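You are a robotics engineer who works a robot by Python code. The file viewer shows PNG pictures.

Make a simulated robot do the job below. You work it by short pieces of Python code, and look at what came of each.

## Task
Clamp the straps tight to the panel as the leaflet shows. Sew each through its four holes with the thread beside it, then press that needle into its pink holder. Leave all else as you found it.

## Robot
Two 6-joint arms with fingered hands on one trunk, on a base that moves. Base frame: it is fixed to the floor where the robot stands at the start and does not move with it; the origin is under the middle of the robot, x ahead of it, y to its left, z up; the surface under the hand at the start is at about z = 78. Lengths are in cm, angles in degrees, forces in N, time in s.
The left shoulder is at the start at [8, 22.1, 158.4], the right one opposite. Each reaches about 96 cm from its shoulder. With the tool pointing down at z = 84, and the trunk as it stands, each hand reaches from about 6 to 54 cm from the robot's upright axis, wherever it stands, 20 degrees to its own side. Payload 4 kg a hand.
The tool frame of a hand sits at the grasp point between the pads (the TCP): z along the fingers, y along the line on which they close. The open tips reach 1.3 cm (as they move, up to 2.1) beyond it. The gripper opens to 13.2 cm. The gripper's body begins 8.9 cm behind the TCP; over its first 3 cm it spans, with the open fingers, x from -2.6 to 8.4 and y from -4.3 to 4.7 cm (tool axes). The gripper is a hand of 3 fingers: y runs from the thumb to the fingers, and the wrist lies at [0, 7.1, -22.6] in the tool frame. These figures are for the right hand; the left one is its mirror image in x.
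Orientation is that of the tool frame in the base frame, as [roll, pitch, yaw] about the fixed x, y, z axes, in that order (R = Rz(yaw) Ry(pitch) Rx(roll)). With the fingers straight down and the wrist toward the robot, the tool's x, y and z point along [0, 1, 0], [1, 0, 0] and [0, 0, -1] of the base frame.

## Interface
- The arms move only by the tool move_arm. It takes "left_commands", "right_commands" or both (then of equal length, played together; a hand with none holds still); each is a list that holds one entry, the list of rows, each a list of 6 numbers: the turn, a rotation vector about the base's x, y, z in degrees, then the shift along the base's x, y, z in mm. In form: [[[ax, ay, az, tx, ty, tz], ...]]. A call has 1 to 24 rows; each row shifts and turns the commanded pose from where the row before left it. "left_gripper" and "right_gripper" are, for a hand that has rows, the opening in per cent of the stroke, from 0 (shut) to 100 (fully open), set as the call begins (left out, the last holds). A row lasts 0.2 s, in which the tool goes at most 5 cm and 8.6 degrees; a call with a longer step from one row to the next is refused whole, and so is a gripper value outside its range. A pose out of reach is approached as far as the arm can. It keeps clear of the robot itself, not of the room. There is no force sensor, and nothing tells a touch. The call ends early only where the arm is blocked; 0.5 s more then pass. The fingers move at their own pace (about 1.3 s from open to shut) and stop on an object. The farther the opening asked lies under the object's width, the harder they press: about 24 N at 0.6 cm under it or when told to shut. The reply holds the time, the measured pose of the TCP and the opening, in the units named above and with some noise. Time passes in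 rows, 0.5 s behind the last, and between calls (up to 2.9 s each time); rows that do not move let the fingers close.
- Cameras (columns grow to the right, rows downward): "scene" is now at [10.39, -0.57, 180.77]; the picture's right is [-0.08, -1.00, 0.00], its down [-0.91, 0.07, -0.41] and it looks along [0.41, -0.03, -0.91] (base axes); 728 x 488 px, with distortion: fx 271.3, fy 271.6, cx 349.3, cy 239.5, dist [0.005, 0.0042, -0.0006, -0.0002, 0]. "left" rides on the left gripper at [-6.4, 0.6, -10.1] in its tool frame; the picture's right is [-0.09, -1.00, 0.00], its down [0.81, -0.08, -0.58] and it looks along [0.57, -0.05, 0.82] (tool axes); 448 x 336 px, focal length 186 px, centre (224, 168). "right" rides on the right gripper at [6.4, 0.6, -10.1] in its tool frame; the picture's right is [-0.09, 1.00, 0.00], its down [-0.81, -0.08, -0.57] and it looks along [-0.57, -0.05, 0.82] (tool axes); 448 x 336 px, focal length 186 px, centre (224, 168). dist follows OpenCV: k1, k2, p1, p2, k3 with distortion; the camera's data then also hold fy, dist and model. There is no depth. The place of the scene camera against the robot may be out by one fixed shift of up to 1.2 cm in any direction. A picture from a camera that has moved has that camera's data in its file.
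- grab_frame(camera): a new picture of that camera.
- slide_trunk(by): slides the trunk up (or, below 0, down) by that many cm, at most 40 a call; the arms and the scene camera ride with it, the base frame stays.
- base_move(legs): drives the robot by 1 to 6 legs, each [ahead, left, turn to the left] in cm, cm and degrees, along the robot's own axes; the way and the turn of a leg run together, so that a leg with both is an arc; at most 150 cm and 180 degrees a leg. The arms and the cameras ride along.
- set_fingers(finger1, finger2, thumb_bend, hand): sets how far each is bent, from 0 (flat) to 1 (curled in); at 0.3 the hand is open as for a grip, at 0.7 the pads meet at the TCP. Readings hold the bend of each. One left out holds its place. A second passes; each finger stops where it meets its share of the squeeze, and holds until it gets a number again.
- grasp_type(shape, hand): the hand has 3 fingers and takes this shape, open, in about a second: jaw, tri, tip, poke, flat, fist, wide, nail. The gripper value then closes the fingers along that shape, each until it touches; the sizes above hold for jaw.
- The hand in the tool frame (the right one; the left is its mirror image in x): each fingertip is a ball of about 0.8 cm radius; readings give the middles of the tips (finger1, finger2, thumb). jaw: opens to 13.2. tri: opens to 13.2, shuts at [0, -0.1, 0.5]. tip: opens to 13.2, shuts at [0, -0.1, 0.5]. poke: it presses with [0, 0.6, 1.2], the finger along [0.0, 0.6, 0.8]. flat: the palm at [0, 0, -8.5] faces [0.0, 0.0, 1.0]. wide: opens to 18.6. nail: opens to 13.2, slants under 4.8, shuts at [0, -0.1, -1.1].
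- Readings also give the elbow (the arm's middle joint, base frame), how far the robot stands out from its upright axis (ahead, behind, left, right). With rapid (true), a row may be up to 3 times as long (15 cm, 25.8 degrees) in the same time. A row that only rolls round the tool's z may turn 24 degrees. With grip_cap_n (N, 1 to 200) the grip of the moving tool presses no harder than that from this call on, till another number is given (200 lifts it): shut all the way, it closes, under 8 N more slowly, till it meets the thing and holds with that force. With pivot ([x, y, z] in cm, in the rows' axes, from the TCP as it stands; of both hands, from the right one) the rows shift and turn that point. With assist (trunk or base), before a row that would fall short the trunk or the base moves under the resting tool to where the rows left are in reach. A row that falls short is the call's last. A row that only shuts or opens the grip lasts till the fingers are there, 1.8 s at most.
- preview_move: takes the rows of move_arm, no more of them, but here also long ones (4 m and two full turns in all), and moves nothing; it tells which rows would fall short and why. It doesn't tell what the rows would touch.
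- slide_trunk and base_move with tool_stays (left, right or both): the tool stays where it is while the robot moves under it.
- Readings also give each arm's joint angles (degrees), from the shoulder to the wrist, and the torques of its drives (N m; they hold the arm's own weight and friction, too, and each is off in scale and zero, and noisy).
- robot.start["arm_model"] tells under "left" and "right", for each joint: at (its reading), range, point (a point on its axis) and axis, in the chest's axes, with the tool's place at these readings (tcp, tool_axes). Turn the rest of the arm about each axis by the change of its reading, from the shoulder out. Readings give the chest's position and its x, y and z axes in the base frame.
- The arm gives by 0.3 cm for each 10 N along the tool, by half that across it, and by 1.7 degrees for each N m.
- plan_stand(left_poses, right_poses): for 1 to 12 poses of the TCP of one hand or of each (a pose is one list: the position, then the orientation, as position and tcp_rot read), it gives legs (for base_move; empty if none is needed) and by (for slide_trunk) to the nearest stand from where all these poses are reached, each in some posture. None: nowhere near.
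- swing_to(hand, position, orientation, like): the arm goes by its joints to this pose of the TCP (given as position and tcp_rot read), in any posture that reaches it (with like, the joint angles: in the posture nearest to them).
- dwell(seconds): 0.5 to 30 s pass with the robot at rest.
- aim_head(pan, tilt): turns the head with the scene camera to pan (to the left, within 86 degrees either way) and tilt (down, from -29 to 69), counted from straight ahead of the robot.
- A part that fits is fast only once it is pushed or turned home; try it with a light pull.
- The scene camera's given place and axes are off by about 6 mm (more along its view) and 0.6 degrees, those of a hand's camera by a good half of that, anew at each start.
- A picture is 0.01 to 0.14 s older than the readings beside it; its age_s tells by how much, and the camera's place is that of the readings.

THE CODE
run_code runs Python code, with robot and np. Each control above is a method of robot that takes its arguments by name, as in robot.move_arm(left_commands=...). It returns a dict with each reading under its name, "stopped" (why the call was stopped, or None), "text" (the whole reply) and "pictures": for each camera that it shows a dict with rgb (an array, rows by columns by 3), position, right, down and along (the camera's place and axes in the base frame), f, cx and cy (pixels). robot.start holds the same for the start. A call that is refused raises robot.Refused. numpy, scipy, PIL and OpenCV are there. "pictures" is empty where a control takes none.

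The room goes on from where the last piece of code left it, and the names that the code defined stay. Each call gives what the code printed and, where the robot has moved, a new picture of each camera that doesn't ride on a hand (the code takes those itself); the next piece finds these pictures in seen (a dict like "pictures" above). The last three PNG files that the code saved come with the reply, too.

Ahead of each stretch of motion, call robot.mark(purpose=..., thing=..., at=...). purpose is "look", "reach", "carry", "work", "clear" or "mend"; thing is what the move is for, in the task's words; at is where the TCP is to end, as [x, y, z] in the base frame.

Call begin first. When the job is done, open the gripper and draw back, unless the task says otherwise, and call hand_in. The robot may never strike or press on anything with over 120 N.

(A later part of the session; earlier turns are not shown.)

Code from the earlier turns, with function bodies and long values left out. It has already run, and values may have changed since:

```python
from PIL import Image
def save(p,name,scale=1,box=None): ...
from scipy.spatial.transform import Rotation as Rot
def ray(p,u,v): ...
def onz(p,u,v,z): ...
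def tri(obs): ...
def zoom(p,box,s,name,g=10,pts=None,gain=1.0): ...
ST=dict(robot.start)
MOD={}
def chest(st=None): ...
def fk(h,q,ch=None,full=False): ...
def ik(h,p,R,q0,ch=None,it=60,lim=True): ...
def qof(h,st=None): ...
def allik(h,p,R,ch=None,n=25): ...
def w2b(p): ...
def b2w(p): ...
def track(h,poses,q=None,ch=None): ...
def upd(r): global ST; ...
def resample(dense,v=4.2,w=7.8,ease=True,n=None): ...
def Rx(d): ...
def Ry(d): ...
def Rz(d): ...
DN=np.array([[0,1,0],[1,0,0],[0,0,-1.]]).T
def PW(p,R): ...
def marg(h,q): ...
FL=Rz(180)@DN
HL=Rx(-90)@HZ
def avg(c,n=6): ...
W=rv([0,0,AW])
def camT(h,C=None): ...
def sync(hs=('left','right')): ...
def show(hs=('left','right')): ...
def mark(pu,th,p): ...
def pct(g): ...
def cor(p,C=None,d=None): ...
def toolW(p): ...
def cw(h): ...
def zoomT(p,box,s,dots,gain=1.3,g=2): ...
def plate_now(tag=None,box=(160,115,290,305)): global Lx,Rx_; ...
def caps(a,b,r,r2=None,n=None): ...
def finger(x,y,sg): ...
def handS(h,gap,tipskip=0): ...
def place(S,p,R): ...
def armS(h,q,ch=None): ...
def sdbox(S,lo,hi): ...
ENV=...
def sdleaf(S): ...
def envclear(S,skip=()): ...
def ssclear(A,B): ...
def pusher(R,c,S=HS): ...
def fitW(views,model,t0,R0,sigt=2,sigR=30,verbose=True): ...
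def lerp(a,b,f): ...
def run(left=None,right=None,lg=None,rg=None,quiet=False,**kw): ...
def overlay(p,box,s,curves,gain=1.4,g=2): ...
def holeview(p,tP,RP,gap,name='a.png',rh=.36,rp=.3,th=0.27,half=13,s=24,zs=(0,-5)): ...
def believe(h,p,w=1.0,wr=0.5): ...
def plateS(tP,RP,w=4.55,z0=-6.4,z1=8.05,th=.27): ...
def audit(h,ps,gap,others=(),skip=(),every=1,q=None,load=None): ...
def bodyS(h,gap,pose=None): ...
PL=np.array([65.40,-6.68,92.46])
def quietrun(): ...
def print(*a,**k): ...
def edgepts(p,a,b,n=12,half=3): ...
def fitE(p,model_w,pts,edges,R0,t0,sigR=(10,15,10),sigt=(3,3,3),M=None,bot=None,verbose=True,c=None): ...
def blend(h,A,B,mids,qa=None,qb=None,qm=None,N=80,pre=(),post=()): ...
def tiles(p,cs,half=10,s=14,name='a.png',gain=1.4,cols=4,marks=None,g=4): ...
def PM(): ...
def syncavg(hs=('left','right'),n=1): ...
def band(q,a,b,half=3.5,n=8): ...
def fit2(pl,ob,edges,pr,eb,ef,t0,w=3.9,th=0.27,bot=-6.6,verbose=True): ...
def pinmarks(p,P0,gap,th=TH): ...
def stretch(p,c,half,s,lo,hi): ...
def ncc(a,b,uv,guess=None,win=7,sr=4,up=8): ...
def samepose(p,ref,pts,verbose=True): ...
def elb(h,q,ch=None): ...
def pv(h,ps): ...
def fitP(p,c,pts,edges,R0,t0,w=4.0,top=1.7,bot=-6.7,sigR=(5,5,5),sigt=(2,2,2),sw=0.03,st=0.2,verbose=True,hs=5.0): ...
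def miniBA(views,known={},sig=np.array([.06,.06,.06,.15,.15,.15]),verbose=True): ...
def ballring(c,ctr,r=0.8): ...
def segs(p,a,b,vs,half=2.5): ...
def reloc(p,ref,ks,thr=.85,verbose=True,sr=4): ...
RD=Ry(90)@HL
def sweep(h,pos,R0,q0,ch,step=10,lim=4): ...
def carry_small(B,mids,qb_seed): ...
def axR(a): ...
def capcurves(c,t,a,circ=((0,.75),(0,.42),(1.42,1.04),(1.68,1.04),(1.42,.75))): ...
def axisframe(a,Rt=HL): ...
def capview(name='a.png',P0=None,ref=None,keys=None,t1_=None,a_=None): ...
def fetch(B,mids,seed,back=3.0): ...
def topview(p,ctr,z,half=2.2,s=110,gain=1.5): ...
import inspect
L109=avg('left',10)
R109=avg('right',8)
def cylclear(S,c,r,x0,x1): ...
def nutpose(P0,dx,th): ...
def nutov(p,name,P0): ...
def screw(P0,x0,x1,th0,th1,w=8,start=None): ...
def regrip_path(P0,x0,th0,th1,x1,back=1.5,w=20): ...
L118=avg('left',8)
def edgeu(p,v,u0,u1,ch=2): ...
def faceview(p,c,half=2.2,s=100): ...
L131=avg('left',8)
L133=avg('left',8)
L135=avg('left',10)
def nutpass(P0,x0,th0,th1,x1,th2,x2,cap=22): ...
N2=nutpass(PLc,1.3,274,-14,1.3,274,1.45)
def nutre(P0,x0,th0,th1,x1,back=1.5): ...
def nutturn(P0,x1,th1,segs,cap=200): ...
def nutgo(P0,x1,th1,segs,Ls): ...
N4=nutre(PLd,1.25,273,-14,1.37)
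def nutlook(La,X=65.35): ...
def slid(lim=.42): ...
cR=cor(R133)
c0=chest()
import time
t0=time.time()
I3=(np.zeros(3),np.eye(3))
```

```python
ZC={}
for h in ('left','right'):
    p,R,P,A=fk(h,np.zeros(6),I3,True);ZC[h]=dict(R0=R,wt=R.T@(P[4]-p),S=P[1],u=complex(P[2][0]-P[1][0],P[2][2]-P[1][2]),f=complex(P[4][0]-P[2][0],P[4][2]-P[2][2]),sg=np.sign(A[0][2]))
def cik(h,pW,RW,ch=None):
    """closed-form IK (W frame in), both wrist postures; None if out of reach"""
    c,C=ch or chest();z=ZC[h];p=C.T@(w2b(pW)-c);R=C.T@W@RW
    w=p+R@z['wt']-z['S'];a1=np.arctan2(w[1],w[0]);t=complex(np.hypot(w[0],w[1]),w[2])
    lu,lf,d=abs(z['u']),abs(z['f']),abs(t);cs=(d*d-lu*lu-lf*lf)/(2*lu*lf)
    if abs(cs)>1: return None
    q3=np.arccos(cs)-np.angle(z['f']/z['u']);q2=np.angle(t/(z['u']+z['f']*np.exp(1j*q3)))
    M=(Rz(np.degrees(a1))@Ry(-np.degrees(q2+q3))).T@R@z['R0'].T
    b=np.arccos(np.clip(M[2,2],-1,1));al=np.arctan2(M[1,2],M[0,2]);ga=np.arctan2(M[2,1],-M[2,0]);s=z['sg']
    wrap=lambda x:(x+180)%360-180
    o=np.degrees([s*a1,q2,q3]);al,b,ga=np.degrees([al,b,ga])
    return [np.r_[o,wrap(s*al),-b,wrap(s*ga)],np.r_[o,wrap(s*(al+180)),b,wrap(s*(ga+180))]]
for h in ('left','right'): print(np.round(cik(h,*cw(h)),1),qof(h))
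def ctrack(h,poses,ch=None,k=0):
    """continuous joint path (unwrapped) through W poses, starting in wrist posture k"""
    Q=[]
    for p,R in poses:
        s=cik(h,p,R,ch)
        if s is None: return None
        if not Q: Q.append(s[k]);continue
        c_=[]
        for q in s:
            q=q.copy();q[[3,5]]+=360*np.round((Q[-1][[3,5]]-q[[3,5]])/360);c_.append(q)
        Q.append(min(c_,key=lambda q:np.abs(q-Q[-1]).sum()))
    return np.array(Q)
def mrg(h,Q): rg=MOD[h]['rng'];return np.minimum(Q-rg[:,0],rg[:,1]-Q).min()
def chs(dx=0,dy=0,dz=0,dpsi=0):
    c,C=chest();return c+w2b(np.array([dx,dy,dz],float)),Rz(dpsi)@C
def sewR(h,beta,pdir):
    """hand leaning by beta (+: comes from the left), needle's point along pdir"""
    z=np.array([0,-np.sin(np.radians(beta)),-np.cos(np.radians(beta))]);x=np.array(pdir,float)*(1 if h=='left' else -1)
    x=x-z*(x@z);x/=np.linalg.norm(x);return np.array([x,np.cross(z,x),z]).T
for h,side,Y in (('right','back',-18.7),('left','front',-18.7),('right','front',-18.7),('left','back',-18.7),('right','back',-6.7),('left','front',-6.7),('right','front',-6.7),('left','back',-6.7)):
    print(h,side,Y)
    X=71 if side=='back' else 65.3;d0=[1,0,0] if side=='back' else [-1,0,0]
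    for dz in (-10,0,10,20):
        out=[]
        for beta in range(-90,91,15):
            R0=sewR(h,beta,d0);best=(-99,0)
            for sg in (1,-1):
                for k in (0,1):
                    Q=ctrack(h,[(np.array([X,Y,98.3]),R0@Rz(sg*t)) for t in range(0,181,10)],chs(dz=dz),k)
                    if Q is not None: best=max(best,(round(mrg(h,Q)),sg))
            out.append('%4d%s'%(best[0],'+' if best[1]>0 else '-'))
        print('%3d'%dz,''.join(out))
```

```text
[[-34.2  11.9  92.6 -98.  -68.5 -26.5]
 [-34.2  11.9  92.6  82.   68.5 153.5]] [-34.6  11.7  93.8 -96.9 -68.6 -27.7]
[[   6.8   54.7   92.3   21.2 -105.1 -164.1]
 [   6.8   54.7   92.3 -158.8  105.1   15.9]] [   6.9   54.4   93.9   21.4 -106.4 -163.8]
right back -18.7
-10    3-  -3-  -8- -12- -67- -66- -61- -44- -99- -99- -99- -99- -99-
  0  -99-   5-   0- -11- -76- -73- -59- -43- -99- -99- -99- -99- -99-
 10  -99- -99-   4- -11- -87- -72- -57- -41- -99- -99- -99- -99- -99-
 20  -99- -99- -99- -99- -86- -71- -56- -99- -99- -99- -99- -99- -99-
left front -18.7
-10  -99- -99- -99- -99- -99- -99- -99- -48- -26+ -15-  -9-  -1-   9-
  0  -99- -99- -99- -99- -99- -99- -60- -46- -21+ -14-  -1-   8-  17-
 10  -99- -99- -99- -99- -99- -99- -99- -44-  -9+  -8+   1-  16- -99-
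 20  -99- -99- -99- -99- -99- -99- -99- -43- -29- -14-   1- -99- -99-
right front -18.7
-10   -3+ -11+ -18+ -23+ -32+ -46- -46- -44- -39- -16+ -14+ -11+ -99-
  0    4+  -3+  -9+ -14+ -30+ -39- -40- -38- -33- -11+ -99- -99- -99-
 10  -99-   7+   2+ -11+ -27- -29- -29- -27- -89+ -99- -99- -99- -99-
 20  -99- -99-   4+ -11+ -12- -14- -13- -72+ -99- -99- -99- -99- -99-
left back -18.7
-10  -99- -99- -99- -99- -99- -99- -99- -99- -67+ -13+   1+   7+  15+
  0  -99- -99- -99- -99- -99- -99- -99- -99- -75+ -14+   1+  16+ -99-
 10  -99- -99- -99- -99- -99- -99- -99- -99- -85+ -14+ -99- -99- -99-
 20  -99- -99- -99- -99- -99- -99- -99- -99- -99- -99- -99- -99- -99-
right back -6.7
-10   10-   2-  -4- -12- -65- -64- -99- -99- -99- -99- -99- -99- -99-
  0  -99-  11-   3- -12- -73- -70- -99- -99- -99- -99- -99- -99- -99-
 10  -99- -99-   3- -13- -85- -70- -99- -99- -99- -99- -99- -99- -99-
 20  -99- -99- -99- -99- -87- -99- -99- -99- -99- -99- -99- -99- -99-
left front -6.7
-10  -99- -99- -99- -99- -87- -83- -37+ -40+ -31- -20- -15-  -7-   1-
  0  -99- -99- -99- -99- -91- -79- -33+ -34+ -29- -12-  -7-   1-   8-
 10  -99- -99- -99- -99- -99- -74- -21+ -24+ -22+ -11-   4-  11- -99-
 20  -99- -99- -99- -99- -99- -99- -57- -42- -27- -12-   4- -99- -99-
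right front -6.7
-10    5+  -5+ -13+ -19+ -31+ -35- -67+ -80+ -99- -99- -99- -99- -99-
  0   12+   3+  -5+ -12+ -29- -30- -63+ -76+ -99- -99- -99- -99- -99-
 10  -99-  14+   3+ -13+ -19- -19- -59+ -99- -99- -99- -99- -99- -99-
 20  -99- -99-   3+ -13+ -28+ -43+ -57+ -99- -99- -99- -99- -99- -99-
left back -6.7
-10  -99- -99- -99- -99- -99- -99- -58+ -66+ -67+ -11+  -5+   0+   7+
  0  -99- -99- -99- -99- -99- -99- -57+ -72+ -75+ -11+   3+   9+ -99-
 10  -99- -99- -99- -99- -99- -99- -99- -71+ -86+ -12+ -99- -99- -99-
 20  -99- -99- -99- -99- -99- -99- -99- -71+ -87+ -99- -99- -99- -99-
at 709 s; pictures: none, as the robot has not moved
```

```python
def best(h,p,R,ch):
    s=cik(h,p,R,ch)
    if s is None: return 'unreach'
    return ' | '.join('%s m%d'%(q.round(0).astype(int).tolist(),marg(h,q)) for q in s if marg(h,q)>-3) or 'lim %d'%max(marg(h,q) for q in s)
for h,side,Y,bs in (('right','back',-18.7,range(-90,16,15)),('left','front',-18.7,range(0,106,15)),('left','back',-18.7,range(0,91,15)),('right','front',-18.7,range(-105,1,15))):
  for dx,dz in ((4,0),):
    print(h,side,dx,dz);X=71 if side=='back' else 65.3;d0=np.array([1,0,0] if side=='back' else [-1,0,0])
    for b in bs:
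        print('%4d'%b,'recv',best(h,np.array([X,Y,98.3]),sewR(h,b,d0),chs(dx=dx,dz=dz)).ljust(90),'ins',best(h,np.array([X,Y,98.3]),sewR(h,b,-d0),chs(dx=dx,dz=dz)))
```

```text
right back 4 0
 -90 recv [10, 45, 65, 53, -109, -80] m5 | [10, 45, 65, -127, 109, 100] m5                           ins [10, 43, 44, 130, -98, 94] m16 | [10, 43, 44, -50, 98, -86] m16
 -75 recv [7, 47, 70, 39, -116, -78] m0 | [7, 47, 70, -141, 116, 102] m0                             ins [10, 43, 55, 116, -95, 101] m19 | [10, 43, 55, -64, 95, -79] m19
 -60 recv lim -6                                                                                     ins [10, 44, 63, 102, -96, 109] m19 | [10, 44, 63, -78, 96, -71] m19
 -45 recv lim -11                                                                                    ins [8, 46, 69, 89, -99, 115] m16 | [8, 46, 69, -91, 99, -65] m16
 -30 recv lim -13                                                                                    ins [5, 49, 72, 75, -103, 119] m11 | [5, 49, 72, -105, 103, -61] m11
 -15 recv lim -13                                                                                    ins [0, 52, 74, 60, -109, 121] m5 | [0, 52, 74, -120, 109, -59] m5
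   0 recv lim -10                                                                                    ins [-5, 55, 73, 45, -115, 120] m0 | [-5, 55, 73, -135, 115, -60] m0
  15 recv lim -7                                                                                     ins lim -4
left front 4 0
   0 recv [-24, 54, 75, 38, -106, 132] m8 | [-24, 54, 75, -142, 106, -48] m8                         ins lim -15
  15 recv [-19, 49, 80, 52, -100, 132] m15 | [-19, 49, 80, -128, 100, -48] m15                       ins lim -17
  30 recv [-14, 44, 83, 66, -92, 129] m23 | [-14, 44, 83, -114, 92, -51] m23                         ins lim -16
  45 recv [-11, 39, 83, 81, -84, 123] m30 | [-11, 39, 83, -99, 84, -57] m30                          ins lim -12
  60 recv [-9, 35, 80, 96, -79, 113] m36 | [-9, 35, 80, -84, 79, -67] m36                            ins lim -5
  75 recv [-8, 32, 74, 113, -77, 102] m38 | [-8, 32, 74, -67, 77, -78] m38                           ins [-12, 41, 83, 37, -111, -61] m3 | [-12, 41, 83, -143, 111, 119] m3
  90 recv [-9, 32, 65, 130, -80, 89] m34 | [-9, 32, 65, -50, 80, -91] m35                            ins [-9, 36, 81, 50, -101, -64] m13 | [-9, 36, 81, -130, 101, 116] m13
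 105 recv [-12, 34, 52, 146, -88, 78] m18 | [-12, 34, 52, -34, 88, -102] m27                         ins [-8, 33, 76, 64, -91, -70] m23 | [-8, 33, 76, -116, 91, 110] m23
left back 4 0
   0 recv unreach                                                                                    ins [-22, 63, 56, 38, -100, 124] m15 | [-22, 63, 56, -142, 100, -56] m15
  15 recv lim -5                                                                                     ins [-17, 58, 63, 52, -95, 124] m19 | [-17, 58, 63, -128, 95, -56] m19
  30 recv lim -6                                                                                     ins [-13, 53, 66, 67, -89, 121] m25 | [-13, 53, 66, -113, 89, -59] m25
  45 recv lim -3                                                                                     ins [-10, 48, 66, 82, -84, 114] m31 | [-10, 48, 66, -98, 84, -66] m31
  60 recv [-14, 54, 65, 21, -113, -67] m1 | [-14, 54, 65, -159, 113, 113] m1                         ins [-8, 45, 62, 98, -80, 105] m34 | [-8, 45, 62, -82, 80, -75] m34
  75 recv [-11, 49, 66, 36, -105, -67] m9 | [-11, 49, 66, -144, 105, 113] m9                         ins [-8, 43, 54, 114, -81, 94] m34 | [-8, 43, 54, -66, 81, -86] m34
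  90 recv [-9, 46, 64, 50, -97, -70] m18 | [-9, 46, 64, -130, 97, 110] m18                           ins [-9, 45, 41, 131, -87, 82] m28 | [-9, 45, 41, -49, 87, -98] m28
right front 4 0
-105 recv [8, 31, 57, 145, -96, 94] m18 | [8, 31, 57, -35, 96, -86] m18                              ins [11, 33, 76, 69, -107, -77] m7 | [11, 33, 76, -111, 107, 103] m7
 -90 recv [10, 31, 66, 131, -93, 101] m22 | [10, 31, 66, -49, 93, -79] m22                           ins [10, 36, 82, 56, -114, -73] m0 | [10, 36, 82, -124, 114, 107] m0
 -75 recv [11, 32, 74, 117, -92, 109] m22 | [11, 32, 74, -63, 92, -71] m22                           ins lim -7
 -60 recv [11, 35, 81, 104, -95, 116] m20 | [11, 35, 81, -76, 95, -64] m20                           ins lim -14
 -45 recv [9, 38, 85, 90, -99, 123] m15 | [9, 38, 85, -90, 99, -57] m15                              ins lim -19
 -30 recv [5, 41, 89, 77, -106, 127] m9 | [5, 41, 89, -103, 106, -53] m9                             ins lim -22
 -15 recv [0, 45, 90, 63, -113, 129] m1 | [0, 45, 90, -117, 113, -51] m1                             ins lim -20
   0 recv lim -5                                                                                     ins lim -17
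at 709 s; pictures: none, as the robot has not moved
```

```python
def bm(h,p,R,ch):
    s=cik(h,np.array(p,float),R,ch)
    return -99 if s is None else max(marg(h,q) for q in s)
h='right'
for dx in (0,5):
  for dz in (0,6,12):
    row=[]
    for dy in (0,-8,-16,-24):
        ch=chs(dx,dy,dz)
        m=[bm(h,(X,-18.7,98.3),sewR(h,b,[s,0,0]),ch) for X,b,s in ((65.5,-70,1),(71,-70,1),(71,-55,-1),(65.5,-55,-1))]
        row.append(str(np.round(m).astype(int)))
    print(dx,dz,row)
print([ (dy,[round(bm(h,(43,-21.5,79.5),Rz(y)@FL,chs(3,dy,6))) for y in (-20,0,20)]) for dy in (0,-8,-16,-24)])
print([ (dy,np.round(cik(h,np.array((43,-21.5,79.5)),FL,chs(3,dy,6))).tolist()) for dy in (0,-16)])
S141=avg('scene',4);save(S141,'a.png',1.6)
```

```text
0 0 ['[-5  3 18 19]', '[-1  6 25 26]', '[ 3 11 32 33]', '[ 9 18 38 40]']
0 6 ['[ 1  9 17 18]', '[ 5 13 24 25]', '[ 9 17 31 32]', '[15 25 32 39]']
0 12 ['[ 8 17 16 17]', '[12 20 23 24]', '[16 25 22 32]', '[ 22  27 -99  39]']
5 0 ['[-10  -4  19  19]', '[-7 -1 26 26]', '[-2  4 33 33]', '[ 3  9 39 40]']
5 6 ['[-4  2 18 18]', '[ 0  5 25 26]', '[ 4 10 32 33]', '[10 16 39 41]']
5 12 ['[ 3  9 17 17]', '[ 6 12 24 25]', '[11 17 32 33]', '[17 23 39 40]']
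[(0, [22, 10, -4]), (-8, [23, 21, 0]), (-16, [19, 29, 10]), (-24, [18, 28, 18])]
[(0, [[-20.0, -9.0, 127.0, -13.0, -80.0, -162.0], [-20.0, -9.0, 127.0, 167.0, 80.0, 18.0]]), (-16, [[-43.0, 3.0, 114.0, -27.0, -86.0, -142.0], [-43.0, 3.0, 114.0, 153.0, 86.0, 38.0]])]
at 712 s; pictures: a.png
```

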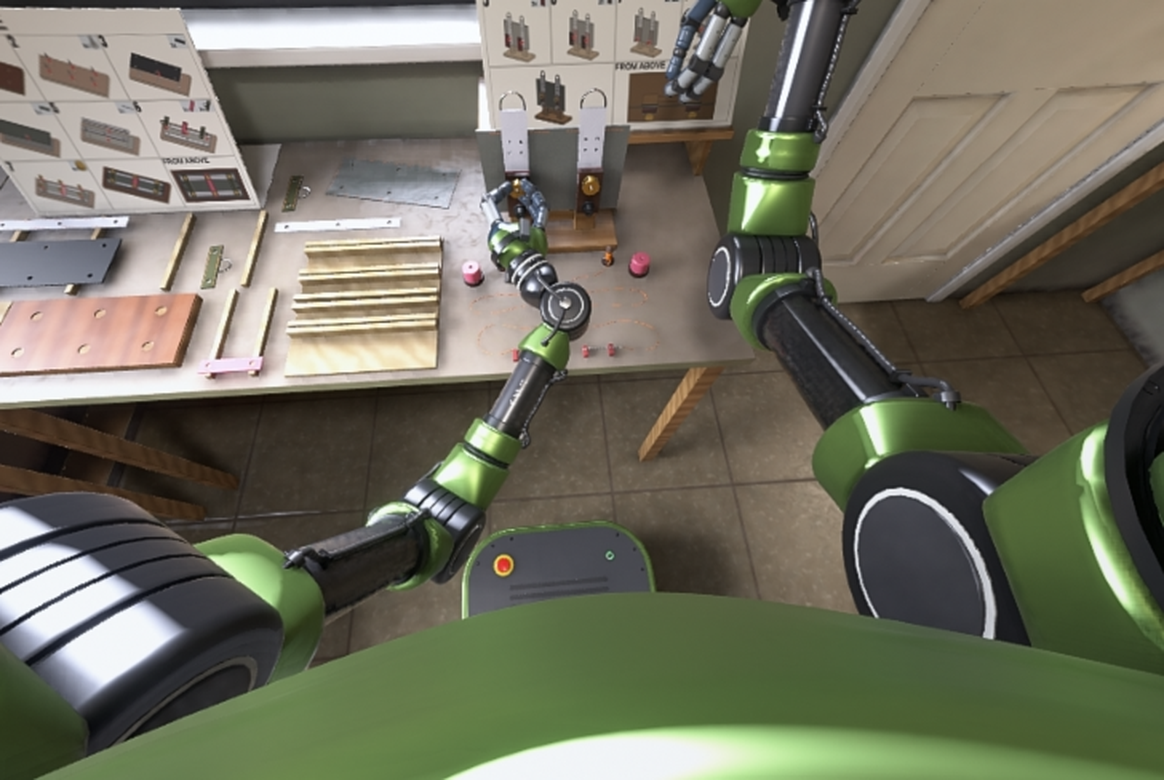

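```python
def holes(p,Y0,X=67.85,s=170):
    c=cor(p);print('cam',c['position'].round(1))
    return faceview(p,[X,Y0,98.33],half=1.6,s=s)
ims=[holes(x,-18.65,s=130) for x in (L109,L118,L131)]
ims2=[holes(x,-6.68,s=130) for x in (L135,N2[0],N4[0])]
Image.fromarray(np.vstack([np.hstack(ims),np.hstack(ims2)])).save('a.png')
```

```text
cam [ 52.5 -19.   99. ]
cam [ 55.  -19.   98.9]
cam [ 54.9 -19.4  98.8]
cam [52.6 -3.4 98.1]
cam [55.  -5.2 98.7]
cam [55.1 -5.2 98.8]
at 712 s; pictures: a.png
```

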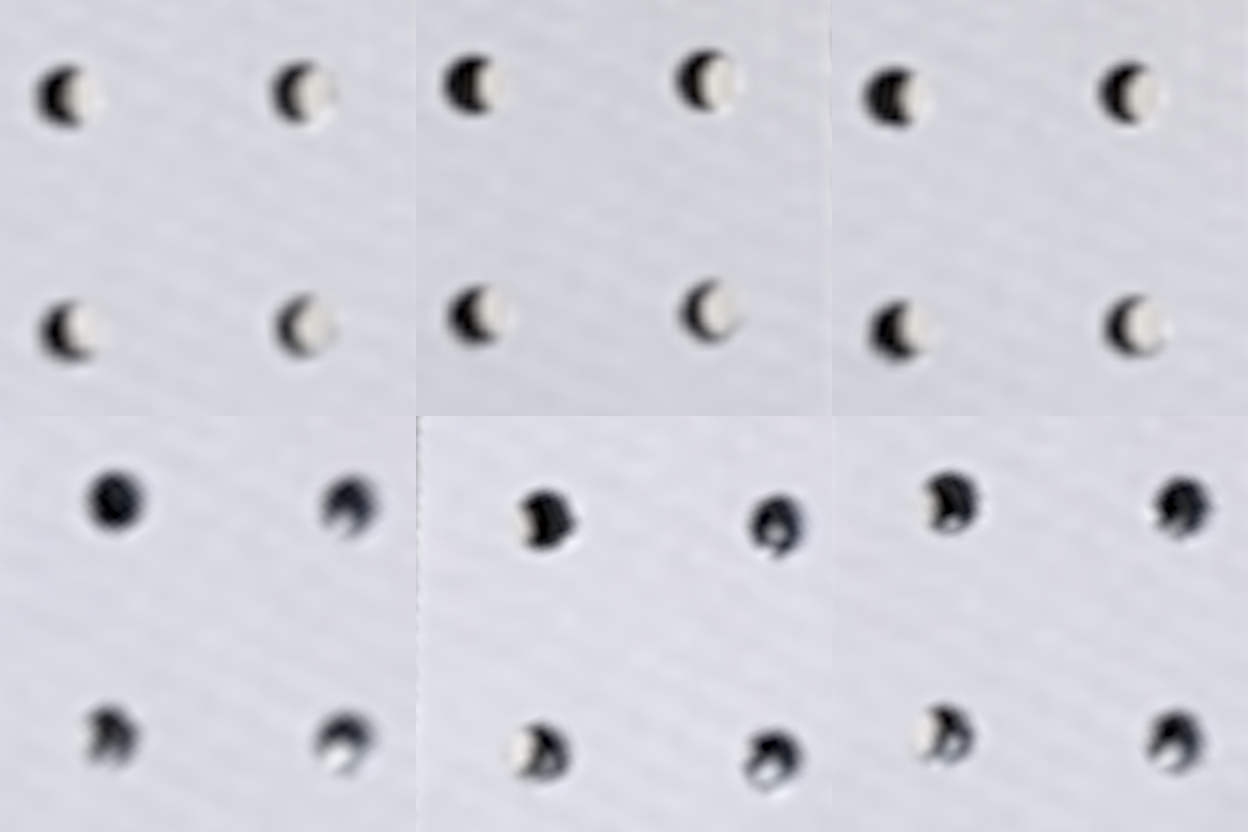

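```python
ENV['nutL']=((65.3,PL[1]-1.4,PL[2]-1.4),(66.8,PL[1]+1.4,PL[2]+1.4));ENV.pop('n1',None)
pl,Rl=cw('left')
def campose(cpos,R,h='left'): return np.array(cpos,float)-R@camT(h)['position'],R
B=campose((52.0,-6.68,98.33),HL)
den=[PW(pl,Rl)]+[PW(pl+[-.1,0,0],Rl)]
for f in np.linspace(0,1,60)[1:]:
    b=np.sin(min(1,f/.25)*np.pi/2);th=200*(1-(3*f*f-2*f**3))
    den.append(PW(pl+(B[0]-pl)*np.array([b,f,f]),Rx(th)@HL))
ps=[PW(pl+[-.05,0,0],Rl)]+resample(den,v=1.2,w=17)
print(B[0],len(ps));Q,E=track('left',ps);print(Q[-1])
mark('clear','left thumb nut',B[0])
run(left=ps,lg=pct(3.3),rapid=True)
L142=avg('left',12);print(ST['left_fingertips'])
Image.fromarray(holes(L142,-6.68,s=220)).save('a.png');Image.fromarray(zoom(L142,(0,0,448,336),2,None,50,gain=1.3)).save('b.png')
R142=avg('right',8);Image.fromarray(np.hstack([zoom(x,(205,85,245,185),8,None,5,gain=1.4) for x in (R109,R142)])).save('c.png')
```

```text
[62.26 -7.01 91.81] 16
[-20.07   0.05 110.1   47.75 -28.63  46.03]
t 716.7
left W [62.42 -7.11 91.96] err [ 0.16 -0.1   0.15] rot err [-0.07  0.18  0.24] gap 3.35 q [-20.5  -0.2 110.8  46.4 -28.4  47.3]
[[-1.14, 2.33, 0.53], [1.2, 2.35, 0.49], [0.0, -2.52, 0.51]]
cam [52.2 -6.8 98.5]
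at 718 s; pictures: scene, a.png, b.png, c.png
```

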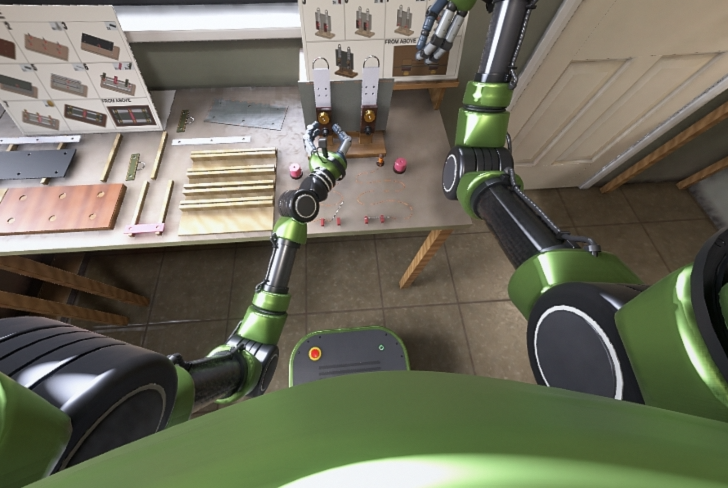

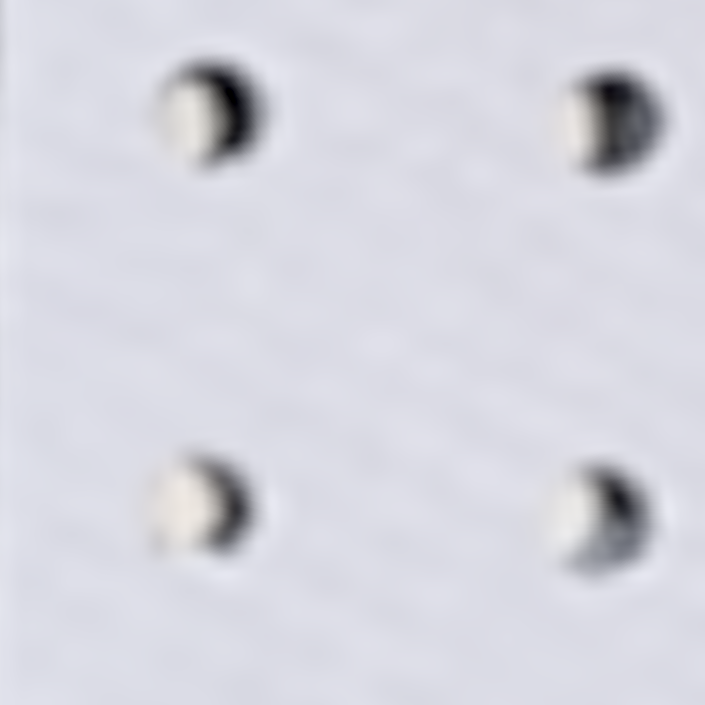

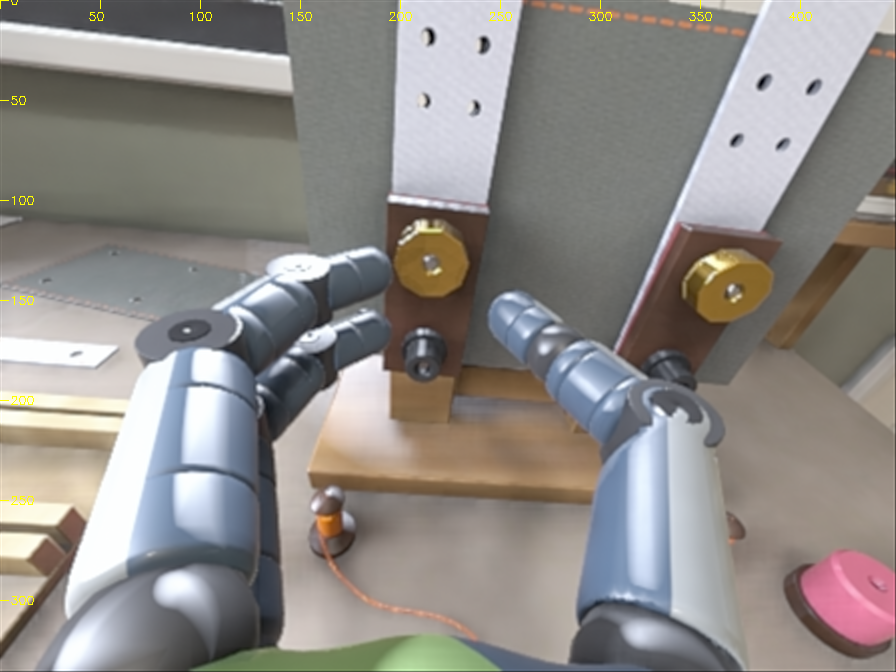

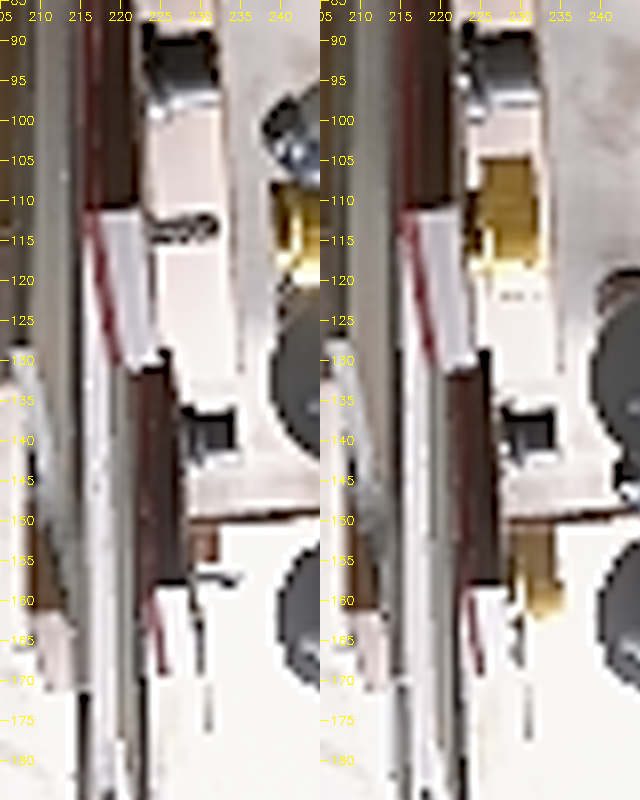

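```python
def lookpose(h,cpos,tgt,uv,xhint):
    """tool pose whose camera at cpos sees tgt at pixel uv, tool x as near xhint as can be"""
    c=camT(h);dt=ray(c,*uv);dw=np.array(tgt,float)-cpos;dw/=np.linalg.norm(dw)
    R=Rot.align_vectors([dw,xhint],[dt,[1,0,0]],weights=[1000,1])[0].as_matrix()
    return np.array(cpos,float)-R@c['position'],R
ch=chs(dz=12)
for cp in ((68.3,-6,119),(68.3,-4,117),(68.3,-8,120)):
    OB=lookpose('left',np.array(cp),(68.3,-18.7,98.3),(224,80),(-1,0,0));print(OB[0],OB[1][:,2],best('left',*OB,ch),elb('left',cik('left',*OB,ch)[0],ch))
for y in (0,):
  for g in (0,-10,-20):
    for z in (79,83,88):
        R=Ry(g)@Rz(y)@FL;s=cik('right',np.array([43,-21.5,z]),R,ch);print(g,z,best('right',np.array([43,-21.5,z]),R,ch),elb('right',s[0],ch))
for X,b,s in ((65.5,-70,1),(71,-70,1),(71,-55,-1),(65.5,-55,-1)): print(best('right',np.array([X,-18.7,98.3]),sewR('right',b,[s,0,0]),ch))
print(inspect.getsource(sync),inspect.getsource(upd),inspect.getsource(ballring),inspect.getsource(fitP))
```

```text
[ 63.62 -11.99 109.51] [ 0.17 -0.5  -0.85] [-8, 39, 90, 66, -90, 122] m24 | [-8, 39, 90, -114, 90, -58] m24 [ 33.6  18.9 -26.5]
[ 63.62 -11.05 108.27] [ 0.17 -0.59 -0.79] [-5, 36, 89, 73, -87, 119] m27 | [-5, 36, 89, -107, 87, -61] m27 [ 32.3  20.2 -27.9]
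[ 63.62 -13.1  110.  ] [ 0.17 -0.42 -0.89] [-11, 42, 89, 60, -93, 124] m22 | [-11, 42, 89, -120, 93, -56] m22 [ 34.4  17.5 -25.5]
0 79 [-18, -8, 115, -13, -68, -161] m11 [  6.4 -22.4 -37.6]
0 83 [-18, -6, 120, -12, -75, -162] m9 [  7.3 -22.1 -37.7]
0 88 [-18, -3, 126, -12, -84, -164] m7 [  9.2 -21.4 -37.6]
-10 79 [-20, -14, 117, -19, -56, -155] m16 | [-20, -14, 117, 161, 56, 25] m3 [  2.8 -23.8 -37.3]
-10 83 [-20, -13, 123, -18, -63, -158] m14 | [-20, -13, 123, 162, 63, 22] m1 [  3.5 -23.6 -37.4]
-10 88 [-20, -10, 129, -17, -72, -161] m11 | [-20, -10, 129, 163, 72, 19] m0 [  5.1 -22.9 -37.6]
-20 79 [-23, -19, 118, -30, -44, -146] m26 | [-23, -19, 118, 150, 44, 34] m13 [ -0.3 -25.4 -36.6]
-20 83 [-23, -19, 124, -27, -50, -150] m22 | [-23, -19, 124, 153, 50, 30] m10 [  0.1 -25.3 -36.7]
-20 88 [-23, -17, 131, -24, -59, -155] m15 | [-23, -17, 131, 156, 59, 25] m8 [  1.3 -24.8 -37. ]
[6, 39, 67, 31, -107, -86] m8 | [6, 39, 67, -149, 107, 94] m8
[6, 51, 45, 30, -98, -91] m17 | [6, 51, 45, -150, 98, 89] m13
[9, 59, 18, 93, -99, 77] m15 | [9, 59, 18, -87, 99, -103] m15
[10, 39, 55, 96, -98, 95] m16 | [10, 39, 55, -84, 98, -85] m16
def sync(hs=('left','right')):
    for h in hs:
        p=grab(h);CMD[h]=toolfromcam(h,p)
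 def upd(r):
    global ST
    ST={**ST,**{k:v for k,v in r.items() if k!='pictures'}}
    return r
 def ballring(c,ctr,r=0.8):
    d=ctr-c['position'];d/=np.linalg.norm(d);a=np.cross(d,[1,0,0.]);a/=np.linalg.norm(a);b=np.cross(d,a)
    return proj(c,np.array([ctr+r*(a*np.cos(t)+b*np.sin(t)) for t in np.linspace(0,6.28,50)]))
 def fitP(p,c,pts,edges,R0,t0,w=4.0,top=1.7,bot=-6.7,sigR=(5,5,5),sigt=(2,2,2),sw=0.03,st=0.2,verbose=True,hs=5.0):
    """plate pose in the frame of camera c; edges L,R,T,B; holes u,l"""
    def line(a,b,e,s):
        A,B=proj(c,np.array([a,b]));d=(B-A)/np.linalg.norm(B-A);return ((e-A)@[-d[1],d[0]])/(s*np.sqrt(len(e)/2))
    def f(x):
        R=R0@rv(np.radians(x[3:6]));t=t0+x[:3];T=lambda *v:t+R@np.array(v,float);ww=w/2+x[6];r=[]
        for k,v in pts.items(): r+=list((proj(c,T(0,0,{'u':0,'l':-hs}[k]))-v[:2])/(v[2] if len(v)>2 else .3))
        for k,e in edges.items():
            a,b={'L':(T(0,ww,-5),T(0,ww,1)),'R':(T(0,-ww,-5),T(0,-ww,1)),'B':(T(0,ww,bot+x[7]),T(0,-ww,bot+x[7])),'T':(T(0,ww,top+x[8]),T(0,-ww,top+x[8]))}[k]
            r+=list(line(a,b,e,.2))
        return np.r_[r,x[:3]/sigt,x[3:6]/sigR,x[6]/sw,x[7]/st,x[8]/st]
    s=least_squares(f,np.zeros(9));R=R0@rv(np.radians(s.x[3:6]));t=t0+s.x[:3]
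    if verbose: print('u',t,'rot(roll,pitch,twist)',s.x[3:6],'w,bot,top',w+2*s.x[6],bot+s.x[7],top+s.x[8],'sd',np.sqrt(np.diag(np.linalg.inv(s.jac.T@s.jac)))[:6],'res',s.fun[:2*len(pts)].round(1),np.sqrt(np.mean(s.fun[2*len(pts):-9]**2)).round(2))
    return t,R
at 718 s; pictures: none, as the robot has not moved
```

```python
def allposes(h,Y):
    sg=-1 if h=='right' else 1
    o={'Fins':((65.6,Y+sg*.9,97.4),sewR(h,sg*72,[1,0,0])),'Fins0':((60,Y+sg*.9,97.4),sewR(h,sg*72,[1,0,0])),'Brecv':((71,Y+sg*.9,97.4),sewR(h,sg*72,[1,0,0])),
       'Bins':((71,Y-sg*.9,97.4),sewR(h,sg*58,[-1,0,0])),'Bins0':((77,Y-sg*.9,97.0),sewR(h,sg*58,[-1,0,0])),'Frecv':((65.6,Y-sg*.9,97.4),sewR(h,sg*58,[-1,0,0])),
       'Fins_a':((65.6,Y-sg*.9,99.2),sewR(h,sg*72,[1,0,0])),'Brecv_a':((71,Y-sg*.9,99.2),sewR(h,sg*72,[1,0,0]))}
    return o
for dx,dy,dz in ((6,-3,12),(6,-3,15),(8,-3,15),(8,-3,18)):
    ch=chs(dx,dy,dz);print(dx,dy,dz,{k:round(bm('right',*v,ch)) for k,v in allposes('right',-18.7).items()})
    for g in (0,):
        s=cik('right',np.array([43,-21.5,79]),FL,ch);print('   pick',s[0].round(),elb('right',s[0],ch))
H=handS('right',0.9)
for k,v in allposes('right',-18.7).items():
    S=place(H,np.array(v[0]),v[1]);d={e:round(float(sdbox(S,*b).min()),2) for e,b in ENV.items() if sdbox(S,*b).min()<1.2};print(k,d,round(sdleaf(S).min(),1))
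```

```text
6 -3 12 {'Fins': 5, 'Fins0': 0, 'Brecv': 10, 'Bins': 20, 'Bins0': -99, 'Frecv': 20, 'Fins_a': 3, 'Brecv_a': 9}
   pick [ -27.  -15.  121.  -19.  -70. -151.] [  2.6 -24.7 -37.2]
6 -3 15 {'Fins': 8, 'Fins0': 4, 'Brecv': 14, 'Bins': 19, 'Bins0': -99, 'Frecv': 20, 'Fins_a': 7, 'Brecv_a': 12}
   pick [ -27.  -15.  116.  -20.  -65. -149.] [  2.3 -24.9 -37.2]
8 -3 15 {'Fins': 7, 'Fins0': 3, 'Brecv': 12, 'Bins': 19, 'Bins0': -99, 'Frecv': 20, 'Fins_a': 5, 'Brecv_a': 10}
   pick [ -29.  -18.  118.  -21.  -65. -147.] [  0.9 -26.  -36.8]
8 -3 18 {'Fins': 11, 'Fins0': 7, 'Brecv': 16, 'Bins': 18, 'Bins0': -99, 'Frecv': 19, 'Fins_a': 9, 'Brecv_a': 14}
   pick [ -29.  -18.  113.  -22.  -61. -145.] [  0.8 -26.  -36.8]
Fins {'stripR': 0.66, 'panelJ': 0.37, 'strapR': -0.2, 'stackR': 0.59, 'nutR': 0.89} 10.8
Fins0 {} 16.0
Brecv {'postR': 0.12, 'stripR': 0.11, 'panelJ': 0.35, 'strapR': 0.6} 5.7
Bins {'postR': 0.36, 'stripR': 0.1, 'panelJ': 0.18, 'strapR': 0.65, 'stackR': 1.12} 3.3
Bins0 {} -2.0
Frecv {'stripR': 0.65, 'panelJ': 0.2, 'strapR': -0.15, 'stackR': 0.36, 'nutR': 0.91} 7.9
Fins_a {'stripR': 0.8, 'panelJ': 0.53, 'strapR': -0.35} 11.4
Brecv_a {'stripR': 0.25, 'panelJ': 0.51, 'strapR': 0.45} 6.4
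at 718 s; pictures: none, as the robot has not moved
```

```python
mark('reach','right needle',cw('right')[0]+[8,-3,15])
r=upd(robot.slide_trunk(by=15));print(r['stopped'],r['left_position'],r['right_position'])
r=upd(robot.base_move(legs=[[8,-3,0]],tool_stays='left'));print(r['text'])
sync();show();print(b2w(chest()[0]))
```

```text
None [58.53, -23.21, 106.95] [56.56, -45.39, 123.26]
t: 723.2
left_position: [58.52, -23.16, 107.0]
left_tcp_rot: [43.5, 89.9, 28.4]
left_finger_gap: 3.35
left_shape: jaw
left_bend: [0.6, 0.6, 0.6]
left_fingertips: [[-1.14, 2.33, 0.53], [1.2, 2.35, 0.49], [0.0, -2.52, 0.51]]
left_joint angles: [-20.5, -13.3, 0.0, 123.6, 46.9, -28.3, 46.6]
left_joint torques: [-0.85, 4.36, -0.89, 9.64, 0.4, 0.81, -0.19]
left_elbow: [10.75, 8.83, 98.67]
right_position: [63.65, -50.23, 123.24]
right_tcp_rot: [179.8, 22.0, -105.4]
right_finger_gap: 2.43
right_shape: jaw
right_bend: [0.62, 0.63, 0.62]
right_fingertips: [[1.18, 2.0, 0.56], [-1.18, 1.96, 0.49], [-0.05, -2.14, 0.42]]
right_joint angles: [6.8, 54.4, 0.0, 93.7, 21.4, -106.4, -163.8]
right_joint torques: [-0.44, 17.82, -0.45, 8.75, -0.28, -0.14, 0.08]
right_elbow: [34.62, -48.79, 117.42]
trunk travel left (down, up): [-61.3, 22.7]
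robot x, y, heading: [1.36, -13.6, -14.3]
stands out: [75.6, 29.0, 31.2, 33.4]
chest position: [2.04, -13.69, 136.07]
chest axes: [[0.9691, -0.2467, -0.0028], [0.2468, 0.9691, 0.0005], [0.0026, -0.0011, 1.0]]
head pan, tilt: [-4.5, 65.5]
left W [ 62.38  -7.02 106.91] err [ 0.   -0.01  0.  ] rot err [0. 0. 0.] gap 3.35 q [-20.5 -13.3 123.6  46.9 -28.3  46.6]
right W [ 74.6  -31.98 123.24] err [0. 0. 0.] rot err [ 0. -0. -0.] gap 2.43 q [   6.8   54.4   93.7   21.4 -106.4 -163.8]
[  5.55 -12.68 136.07]
at 723 s; pictures: scene
```

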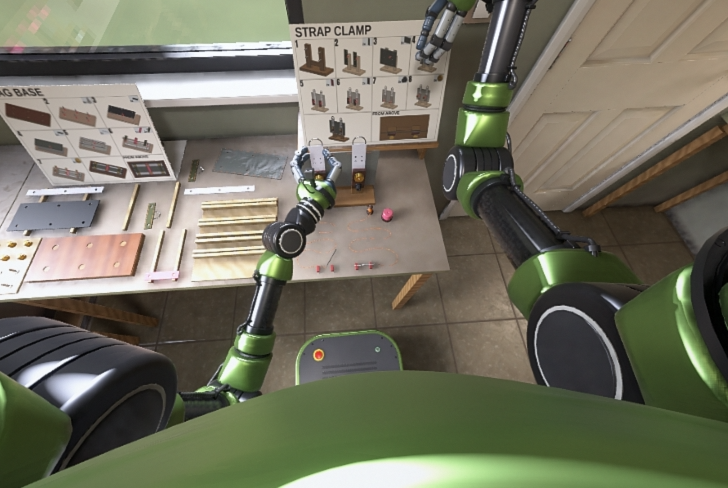

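```python
mark('reach','right needle',(43,-21.5,86))
r=upd(robot.grasp_type(shape='nail',hand='right'));print(r['right_fingertips'],r['right_bend'],r['right_finger_gap'])
OB=lookpose('left',np.array((68.3,-6,119.)),(68.3,-18.7,98.3),(224,80),(-1,0,0))
def jpath(h,B,mids=(),k=None,v=4.5,w=8.2,pre=(),post=(),A=None):
    A=A or cw(h);qa=min(cik(h,*A),key=lambda q:np.abs(q-qof(h)).sum());sb=cik(h,*B)
    qb=sb[k] if k is not None else min([q for q in sb if marg(h,q)>0],key=lambda q:np.abs(q-qa).sum())
    if not mids: mids=[(.5,(np.array(A[0])+np.array(B[0]))/2)]
    return resample(blend(h,A,B,mids,qa=qa,qb=qb,pre=pre,post=post),v=v,w=w)
pl=jpath('left',OB,[(.5,(60,-9,110))])
HV=(np.array([43.0,-21.5,85.0]),FL)
pr=jpath('right',HV,[(.35,(61,-31,113)),(.7,(48,-25,97))])
print(len(pl),len(pr));audit('left',pl,3.3,every=2);audit('right',pr,3.0,every=2,others=[bodyS('left',5,OB)])
```

```text
[[1.16, 7.17, 0.66], [-1.25, 7.21, 0.47], [0.04, -7.3, 0.56]] [0.31, 0.31, 0.29] 13.12
12 13
[ 62.1  -7.2 107.2] [-19. -13. 125.  47. -32.  51.]  env 3.9 strapL [] 
[ 60.9  -7.7 108.5] [-15. -10. 131.  49. -47.  67.]  env 4.8 strapL [] 
[ 60.1  -8.4 109.5] [-11.  -5. 134.  54. -62.  84.]  env 5.4 strapL [] 
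[ 60.1  -9.3 110.1] [ -7.   3. 131.  59. -75.  99.]  env 5.2 strapL [] 
[ 61.2 -10.4 110.1] [ -5.  13. 124.  64. -85. 113.]  env 4.0 strapL [] 
[ 63.1 -11.7 109.6] [ -6.  24. 111.  67. -92. 124.]  env 2.4 strapL [] 
[ 63.6 -12.  109.5] [ -6.  26. 107.  67. -94. 126.]  env 1.9 strapL [] 
[ 72.8 -32.  122.1] [   7.   52.   97.   21. -107. -163.]  env 15.8 leaf [16.9] 
[ 65.7 -31.9 117.1] [   7.   40.  112.   18. -113. -162.]  env 13.6 strapR [13.9] 
[ 59.3 -30.5 111.3] [   4.   28.  125.   14. -114. -162.]  env 11.2 strapR [13.5] 
[ 53.7 -28.1 105.1] [  -2.   14.  133.    7. -109. -163.]  env 11.4 strapR [13.4] 
[ 48.9 -25.5  98.4] [ -10.    0.  137.   -1.  -99. -162.]  env 13.3 panelJ [13.9] 
[ 45.  -23.1  91. ] [ -20.  -11.  134.  -11.  -86. -157.]  env 11.6 table [16.6] 
[ 43.  -21.5  85. ] [ -29.  -17.  127.  -19.  -75. -151.]  env 5.7 table [18.0]
at 724 s; pictures: scene
```

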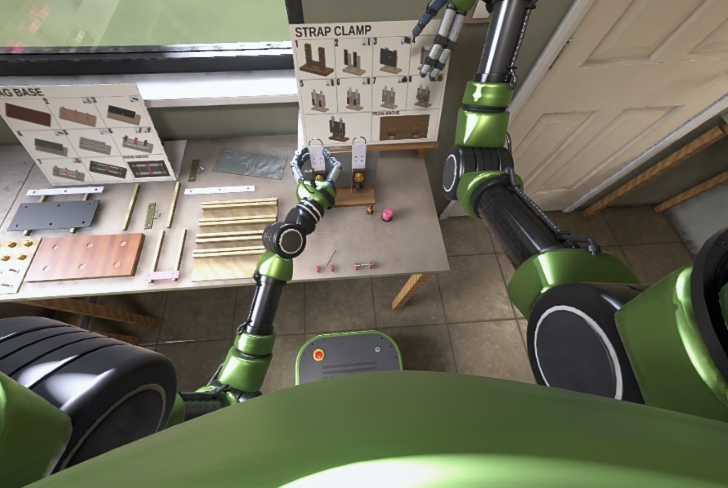

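```python
pr=jpath('right',HV,[(.35,(63,-31,110)),(.7,(50,-25,94))]);Q,E=track('right',pr);print(min(marg('right',q) for q in Q))
mark('reach','right needle',HV[0])
run(left=pl,right=pr+[pr[-1]],lg=pct(5.0),rg=pct(1.5))
R143=avg('right',10);L143=avg('left',10);print(ST['right_fingertips'],ST['right_bend'])
Image.fromarray(zoom(R143,(0,0,448,336),2.2,None,50,gain=1.1)).save('a.png')
Image.fromarray(zoom(L143,(0,0,448,336),2.2,None,50,gain=1.2)).save('b.png')
Image.fromarray(zoom(R143,(180,60,270,200),7,None,10,gain=1.2)).save('c.png')
```

```text
6.039289614330215
t 727.3
left W [ 63.65 -12.12 109.57] err [ 0.03 -0.12  0.07] rot err [-0.08 -0.05 -0.12] gap 5.05 q [ -6.   26.  108.3  67.6 -94.1 126.6]
right W [ 42.81 -21.41  85.09] err [-0.19  0.09  0.09] rot err [-0.06  0.01 -0.  ] gap 1.5 q [ -30.1  -17.2  128.1  -20.2  -76.1 -150.4]
[[1.13, 1.49, -1.01], [-1.13, 1.45, -1.04], [-0.04, -1.62, -1.14]] [0.71, 0.71, 0.52]
at 728 s; pictures: scene, a.png, b.png, c.png
```

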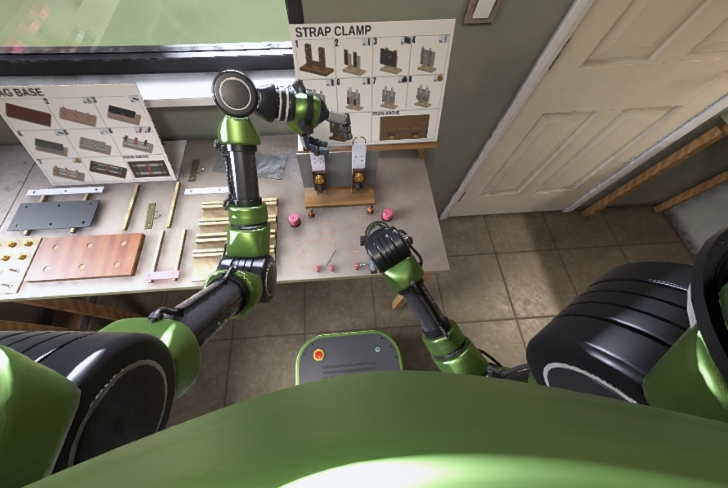

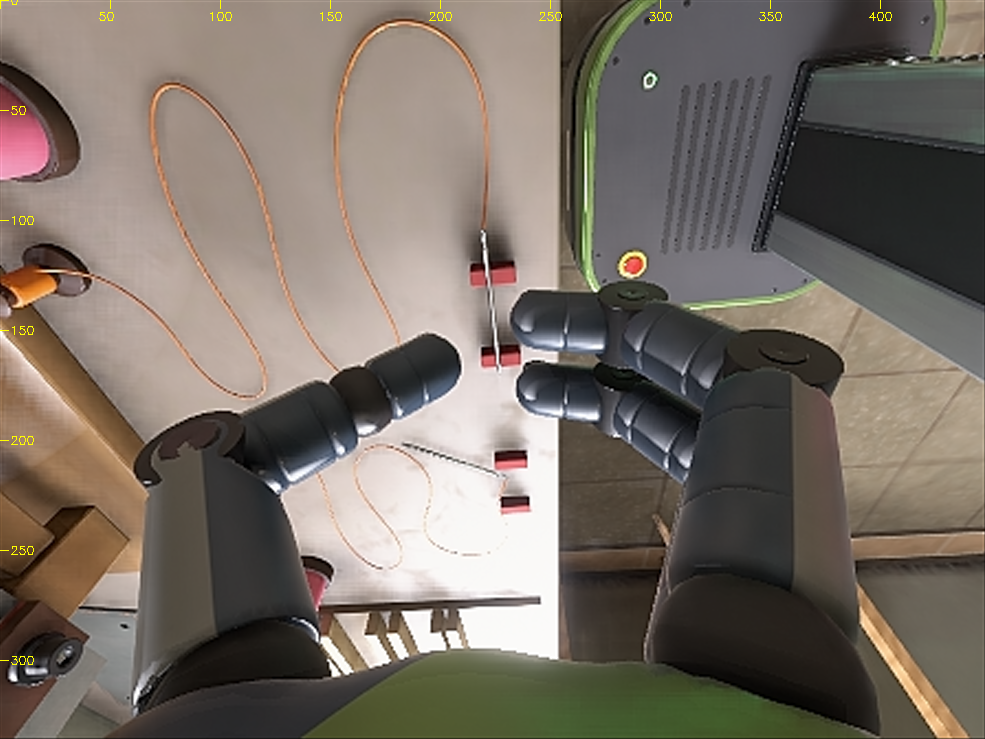

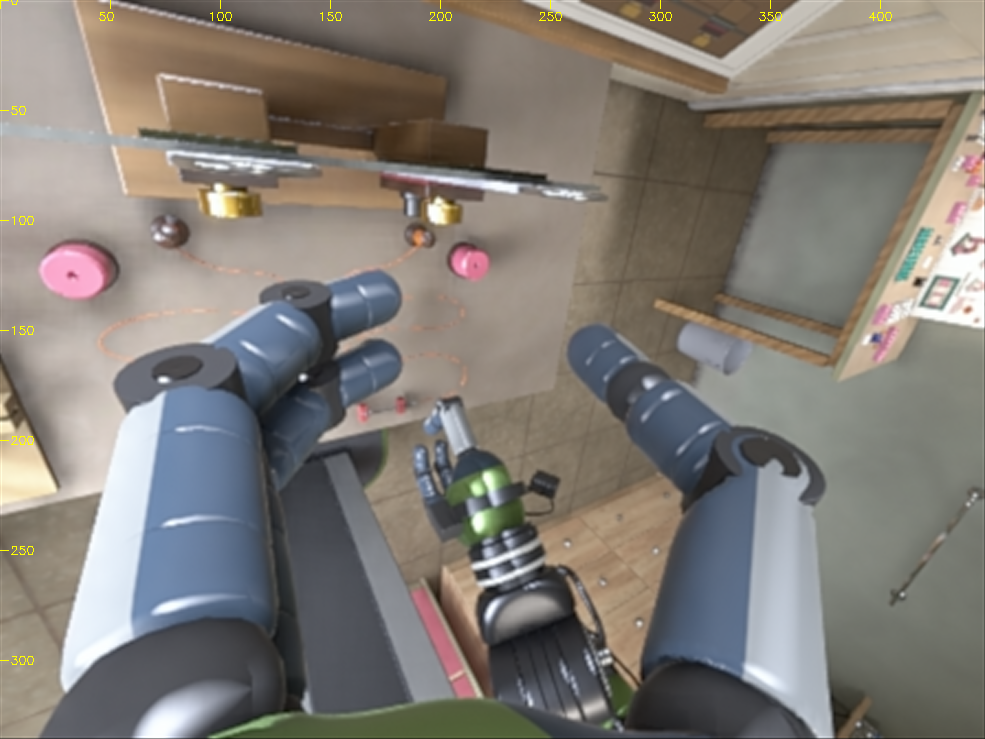

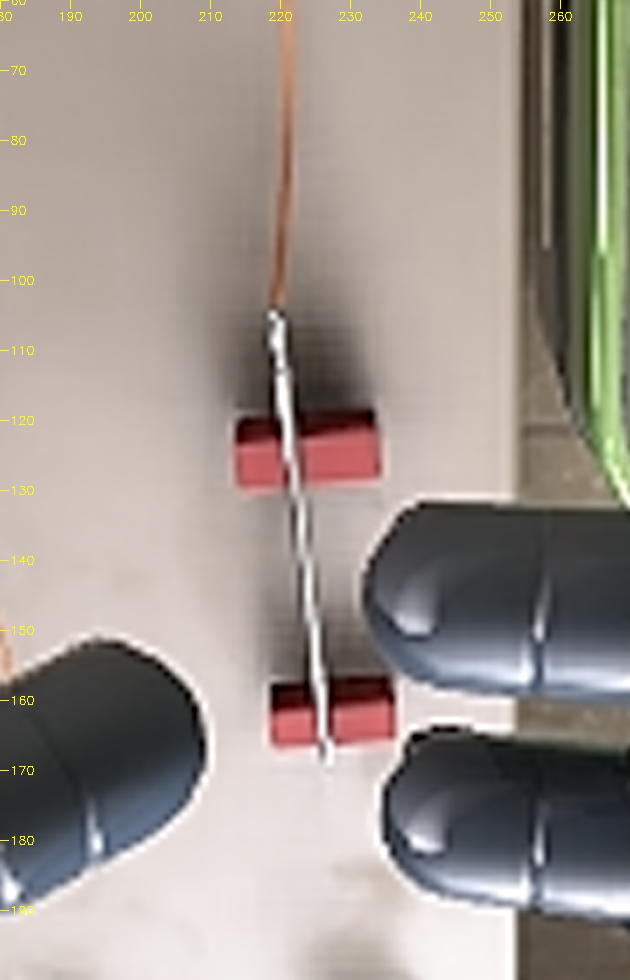

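```python
c3=cor(R143);c4=cor(L143)
print(toolW(R143))
tiles(R143,[(219.5,107),(226.5,166),(224,124),(228,162)],half=13,s=14,name='a.png',gain=1.2,cols=2)
Image.fromarray(zoom(L143,(150,170,200,200),18,None,5,gain=1.2)).save('b.png')
for nm,(u1,u2) in {'tail':((356.8,26.8),(219.2,104.3)),'point':((339.7,68.8),(226.6,169.3))}.items():
    print(nm,tri([(cR,*u1),(c3,*u2)]))
for z in (78.5,78.6,78.8):
    print(z,[onz(c3,*q,z).round(2) for q in [(219.2,104.3),(226.6,169.3)]])
print('rest base',[onz(c3,*q,78).round(2) for q in [(213.5,119.7),(233.6,118.3),(218.7,157.8),(236,156.7)]])
for z in (78.4,78.5,78.6): print('rest top',z,[onz(c3,*q,z).round(2) for q in [(213.7,123.3),(234.2,122),(213.8,130),(234.3,128.5),(218.8,161.7),(219,166.7)]])
```

```text
(array([ 42.83, -21.41,  85.1 ]), array([[-0., -1., -0.],
       [-1.,  0., -0.],
       [ 0.,  0., -1.]]))
tail (array([ 42.97, -22.87,  78.68]), [[-0.2, 0.4], [0.1, -0.7]])
point (array([ 42.92, -15.73,  78.98]), [[-0.0, 0.0], [-0.0, -0.0]])
78.5 [array([ 43.  , -22.75,  78.5 ]), array([ 42.95, -15.38,  78.5 ])]
78.6 [array([ 42.99, -22.78,  78.6 ]), array([ 42.94, -15.45,  78.6 ])]
78.8 [array([ 42.98, -22.84,  78.8 ]), array([ 42.93, -15.59,  78.8 ])]
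rest base [array([ 43.75, -21.16,  78.  ]), array([ 41.76, -21.12,  78.  ]), array([ 43.73, -16.69,  78.  ]), array([ 41.78, -16.66,  78.  ])]
rest top 78.4 [array([ 43.74, -20.95,  78.4 ]), array([ 41.73, -20.9 ,  78.4 ]), array([ 43.82, -20.25,  78.4 ]), array([ 41.76, -20.22,  78.4 ]), array([ 43.73, -16.43,  78.4 ]), array([ 43.78, -15.75,  78.4 ])]
rest top 78.5 [array([ 43.73, -20.99,  78.5 ]), array([ 41.73, -20.94,  78.5 ]), array([ 43.81, -20.29,  78.5 ]), array([ 41.77, -20.27,  78.5 ]), array([ 43.72, -16.49,  78.5 ]), array([ 43.77, -15.82,  78.5 ])]
rest top 78.6 [array([ 43.72, -21.03,  78.6 ]), array([ 41.74, -20.98,  78.6 ]), array([ 43.79, -20.34,  78.6 ]), array([ 41.77, -20.31,  78.6 ]), array([ 43.71, -16.56,  78.6 ]), array([ 43.76, -15.89,  78.6 ])]
at 728 s; pictures: a.png, b.png
```

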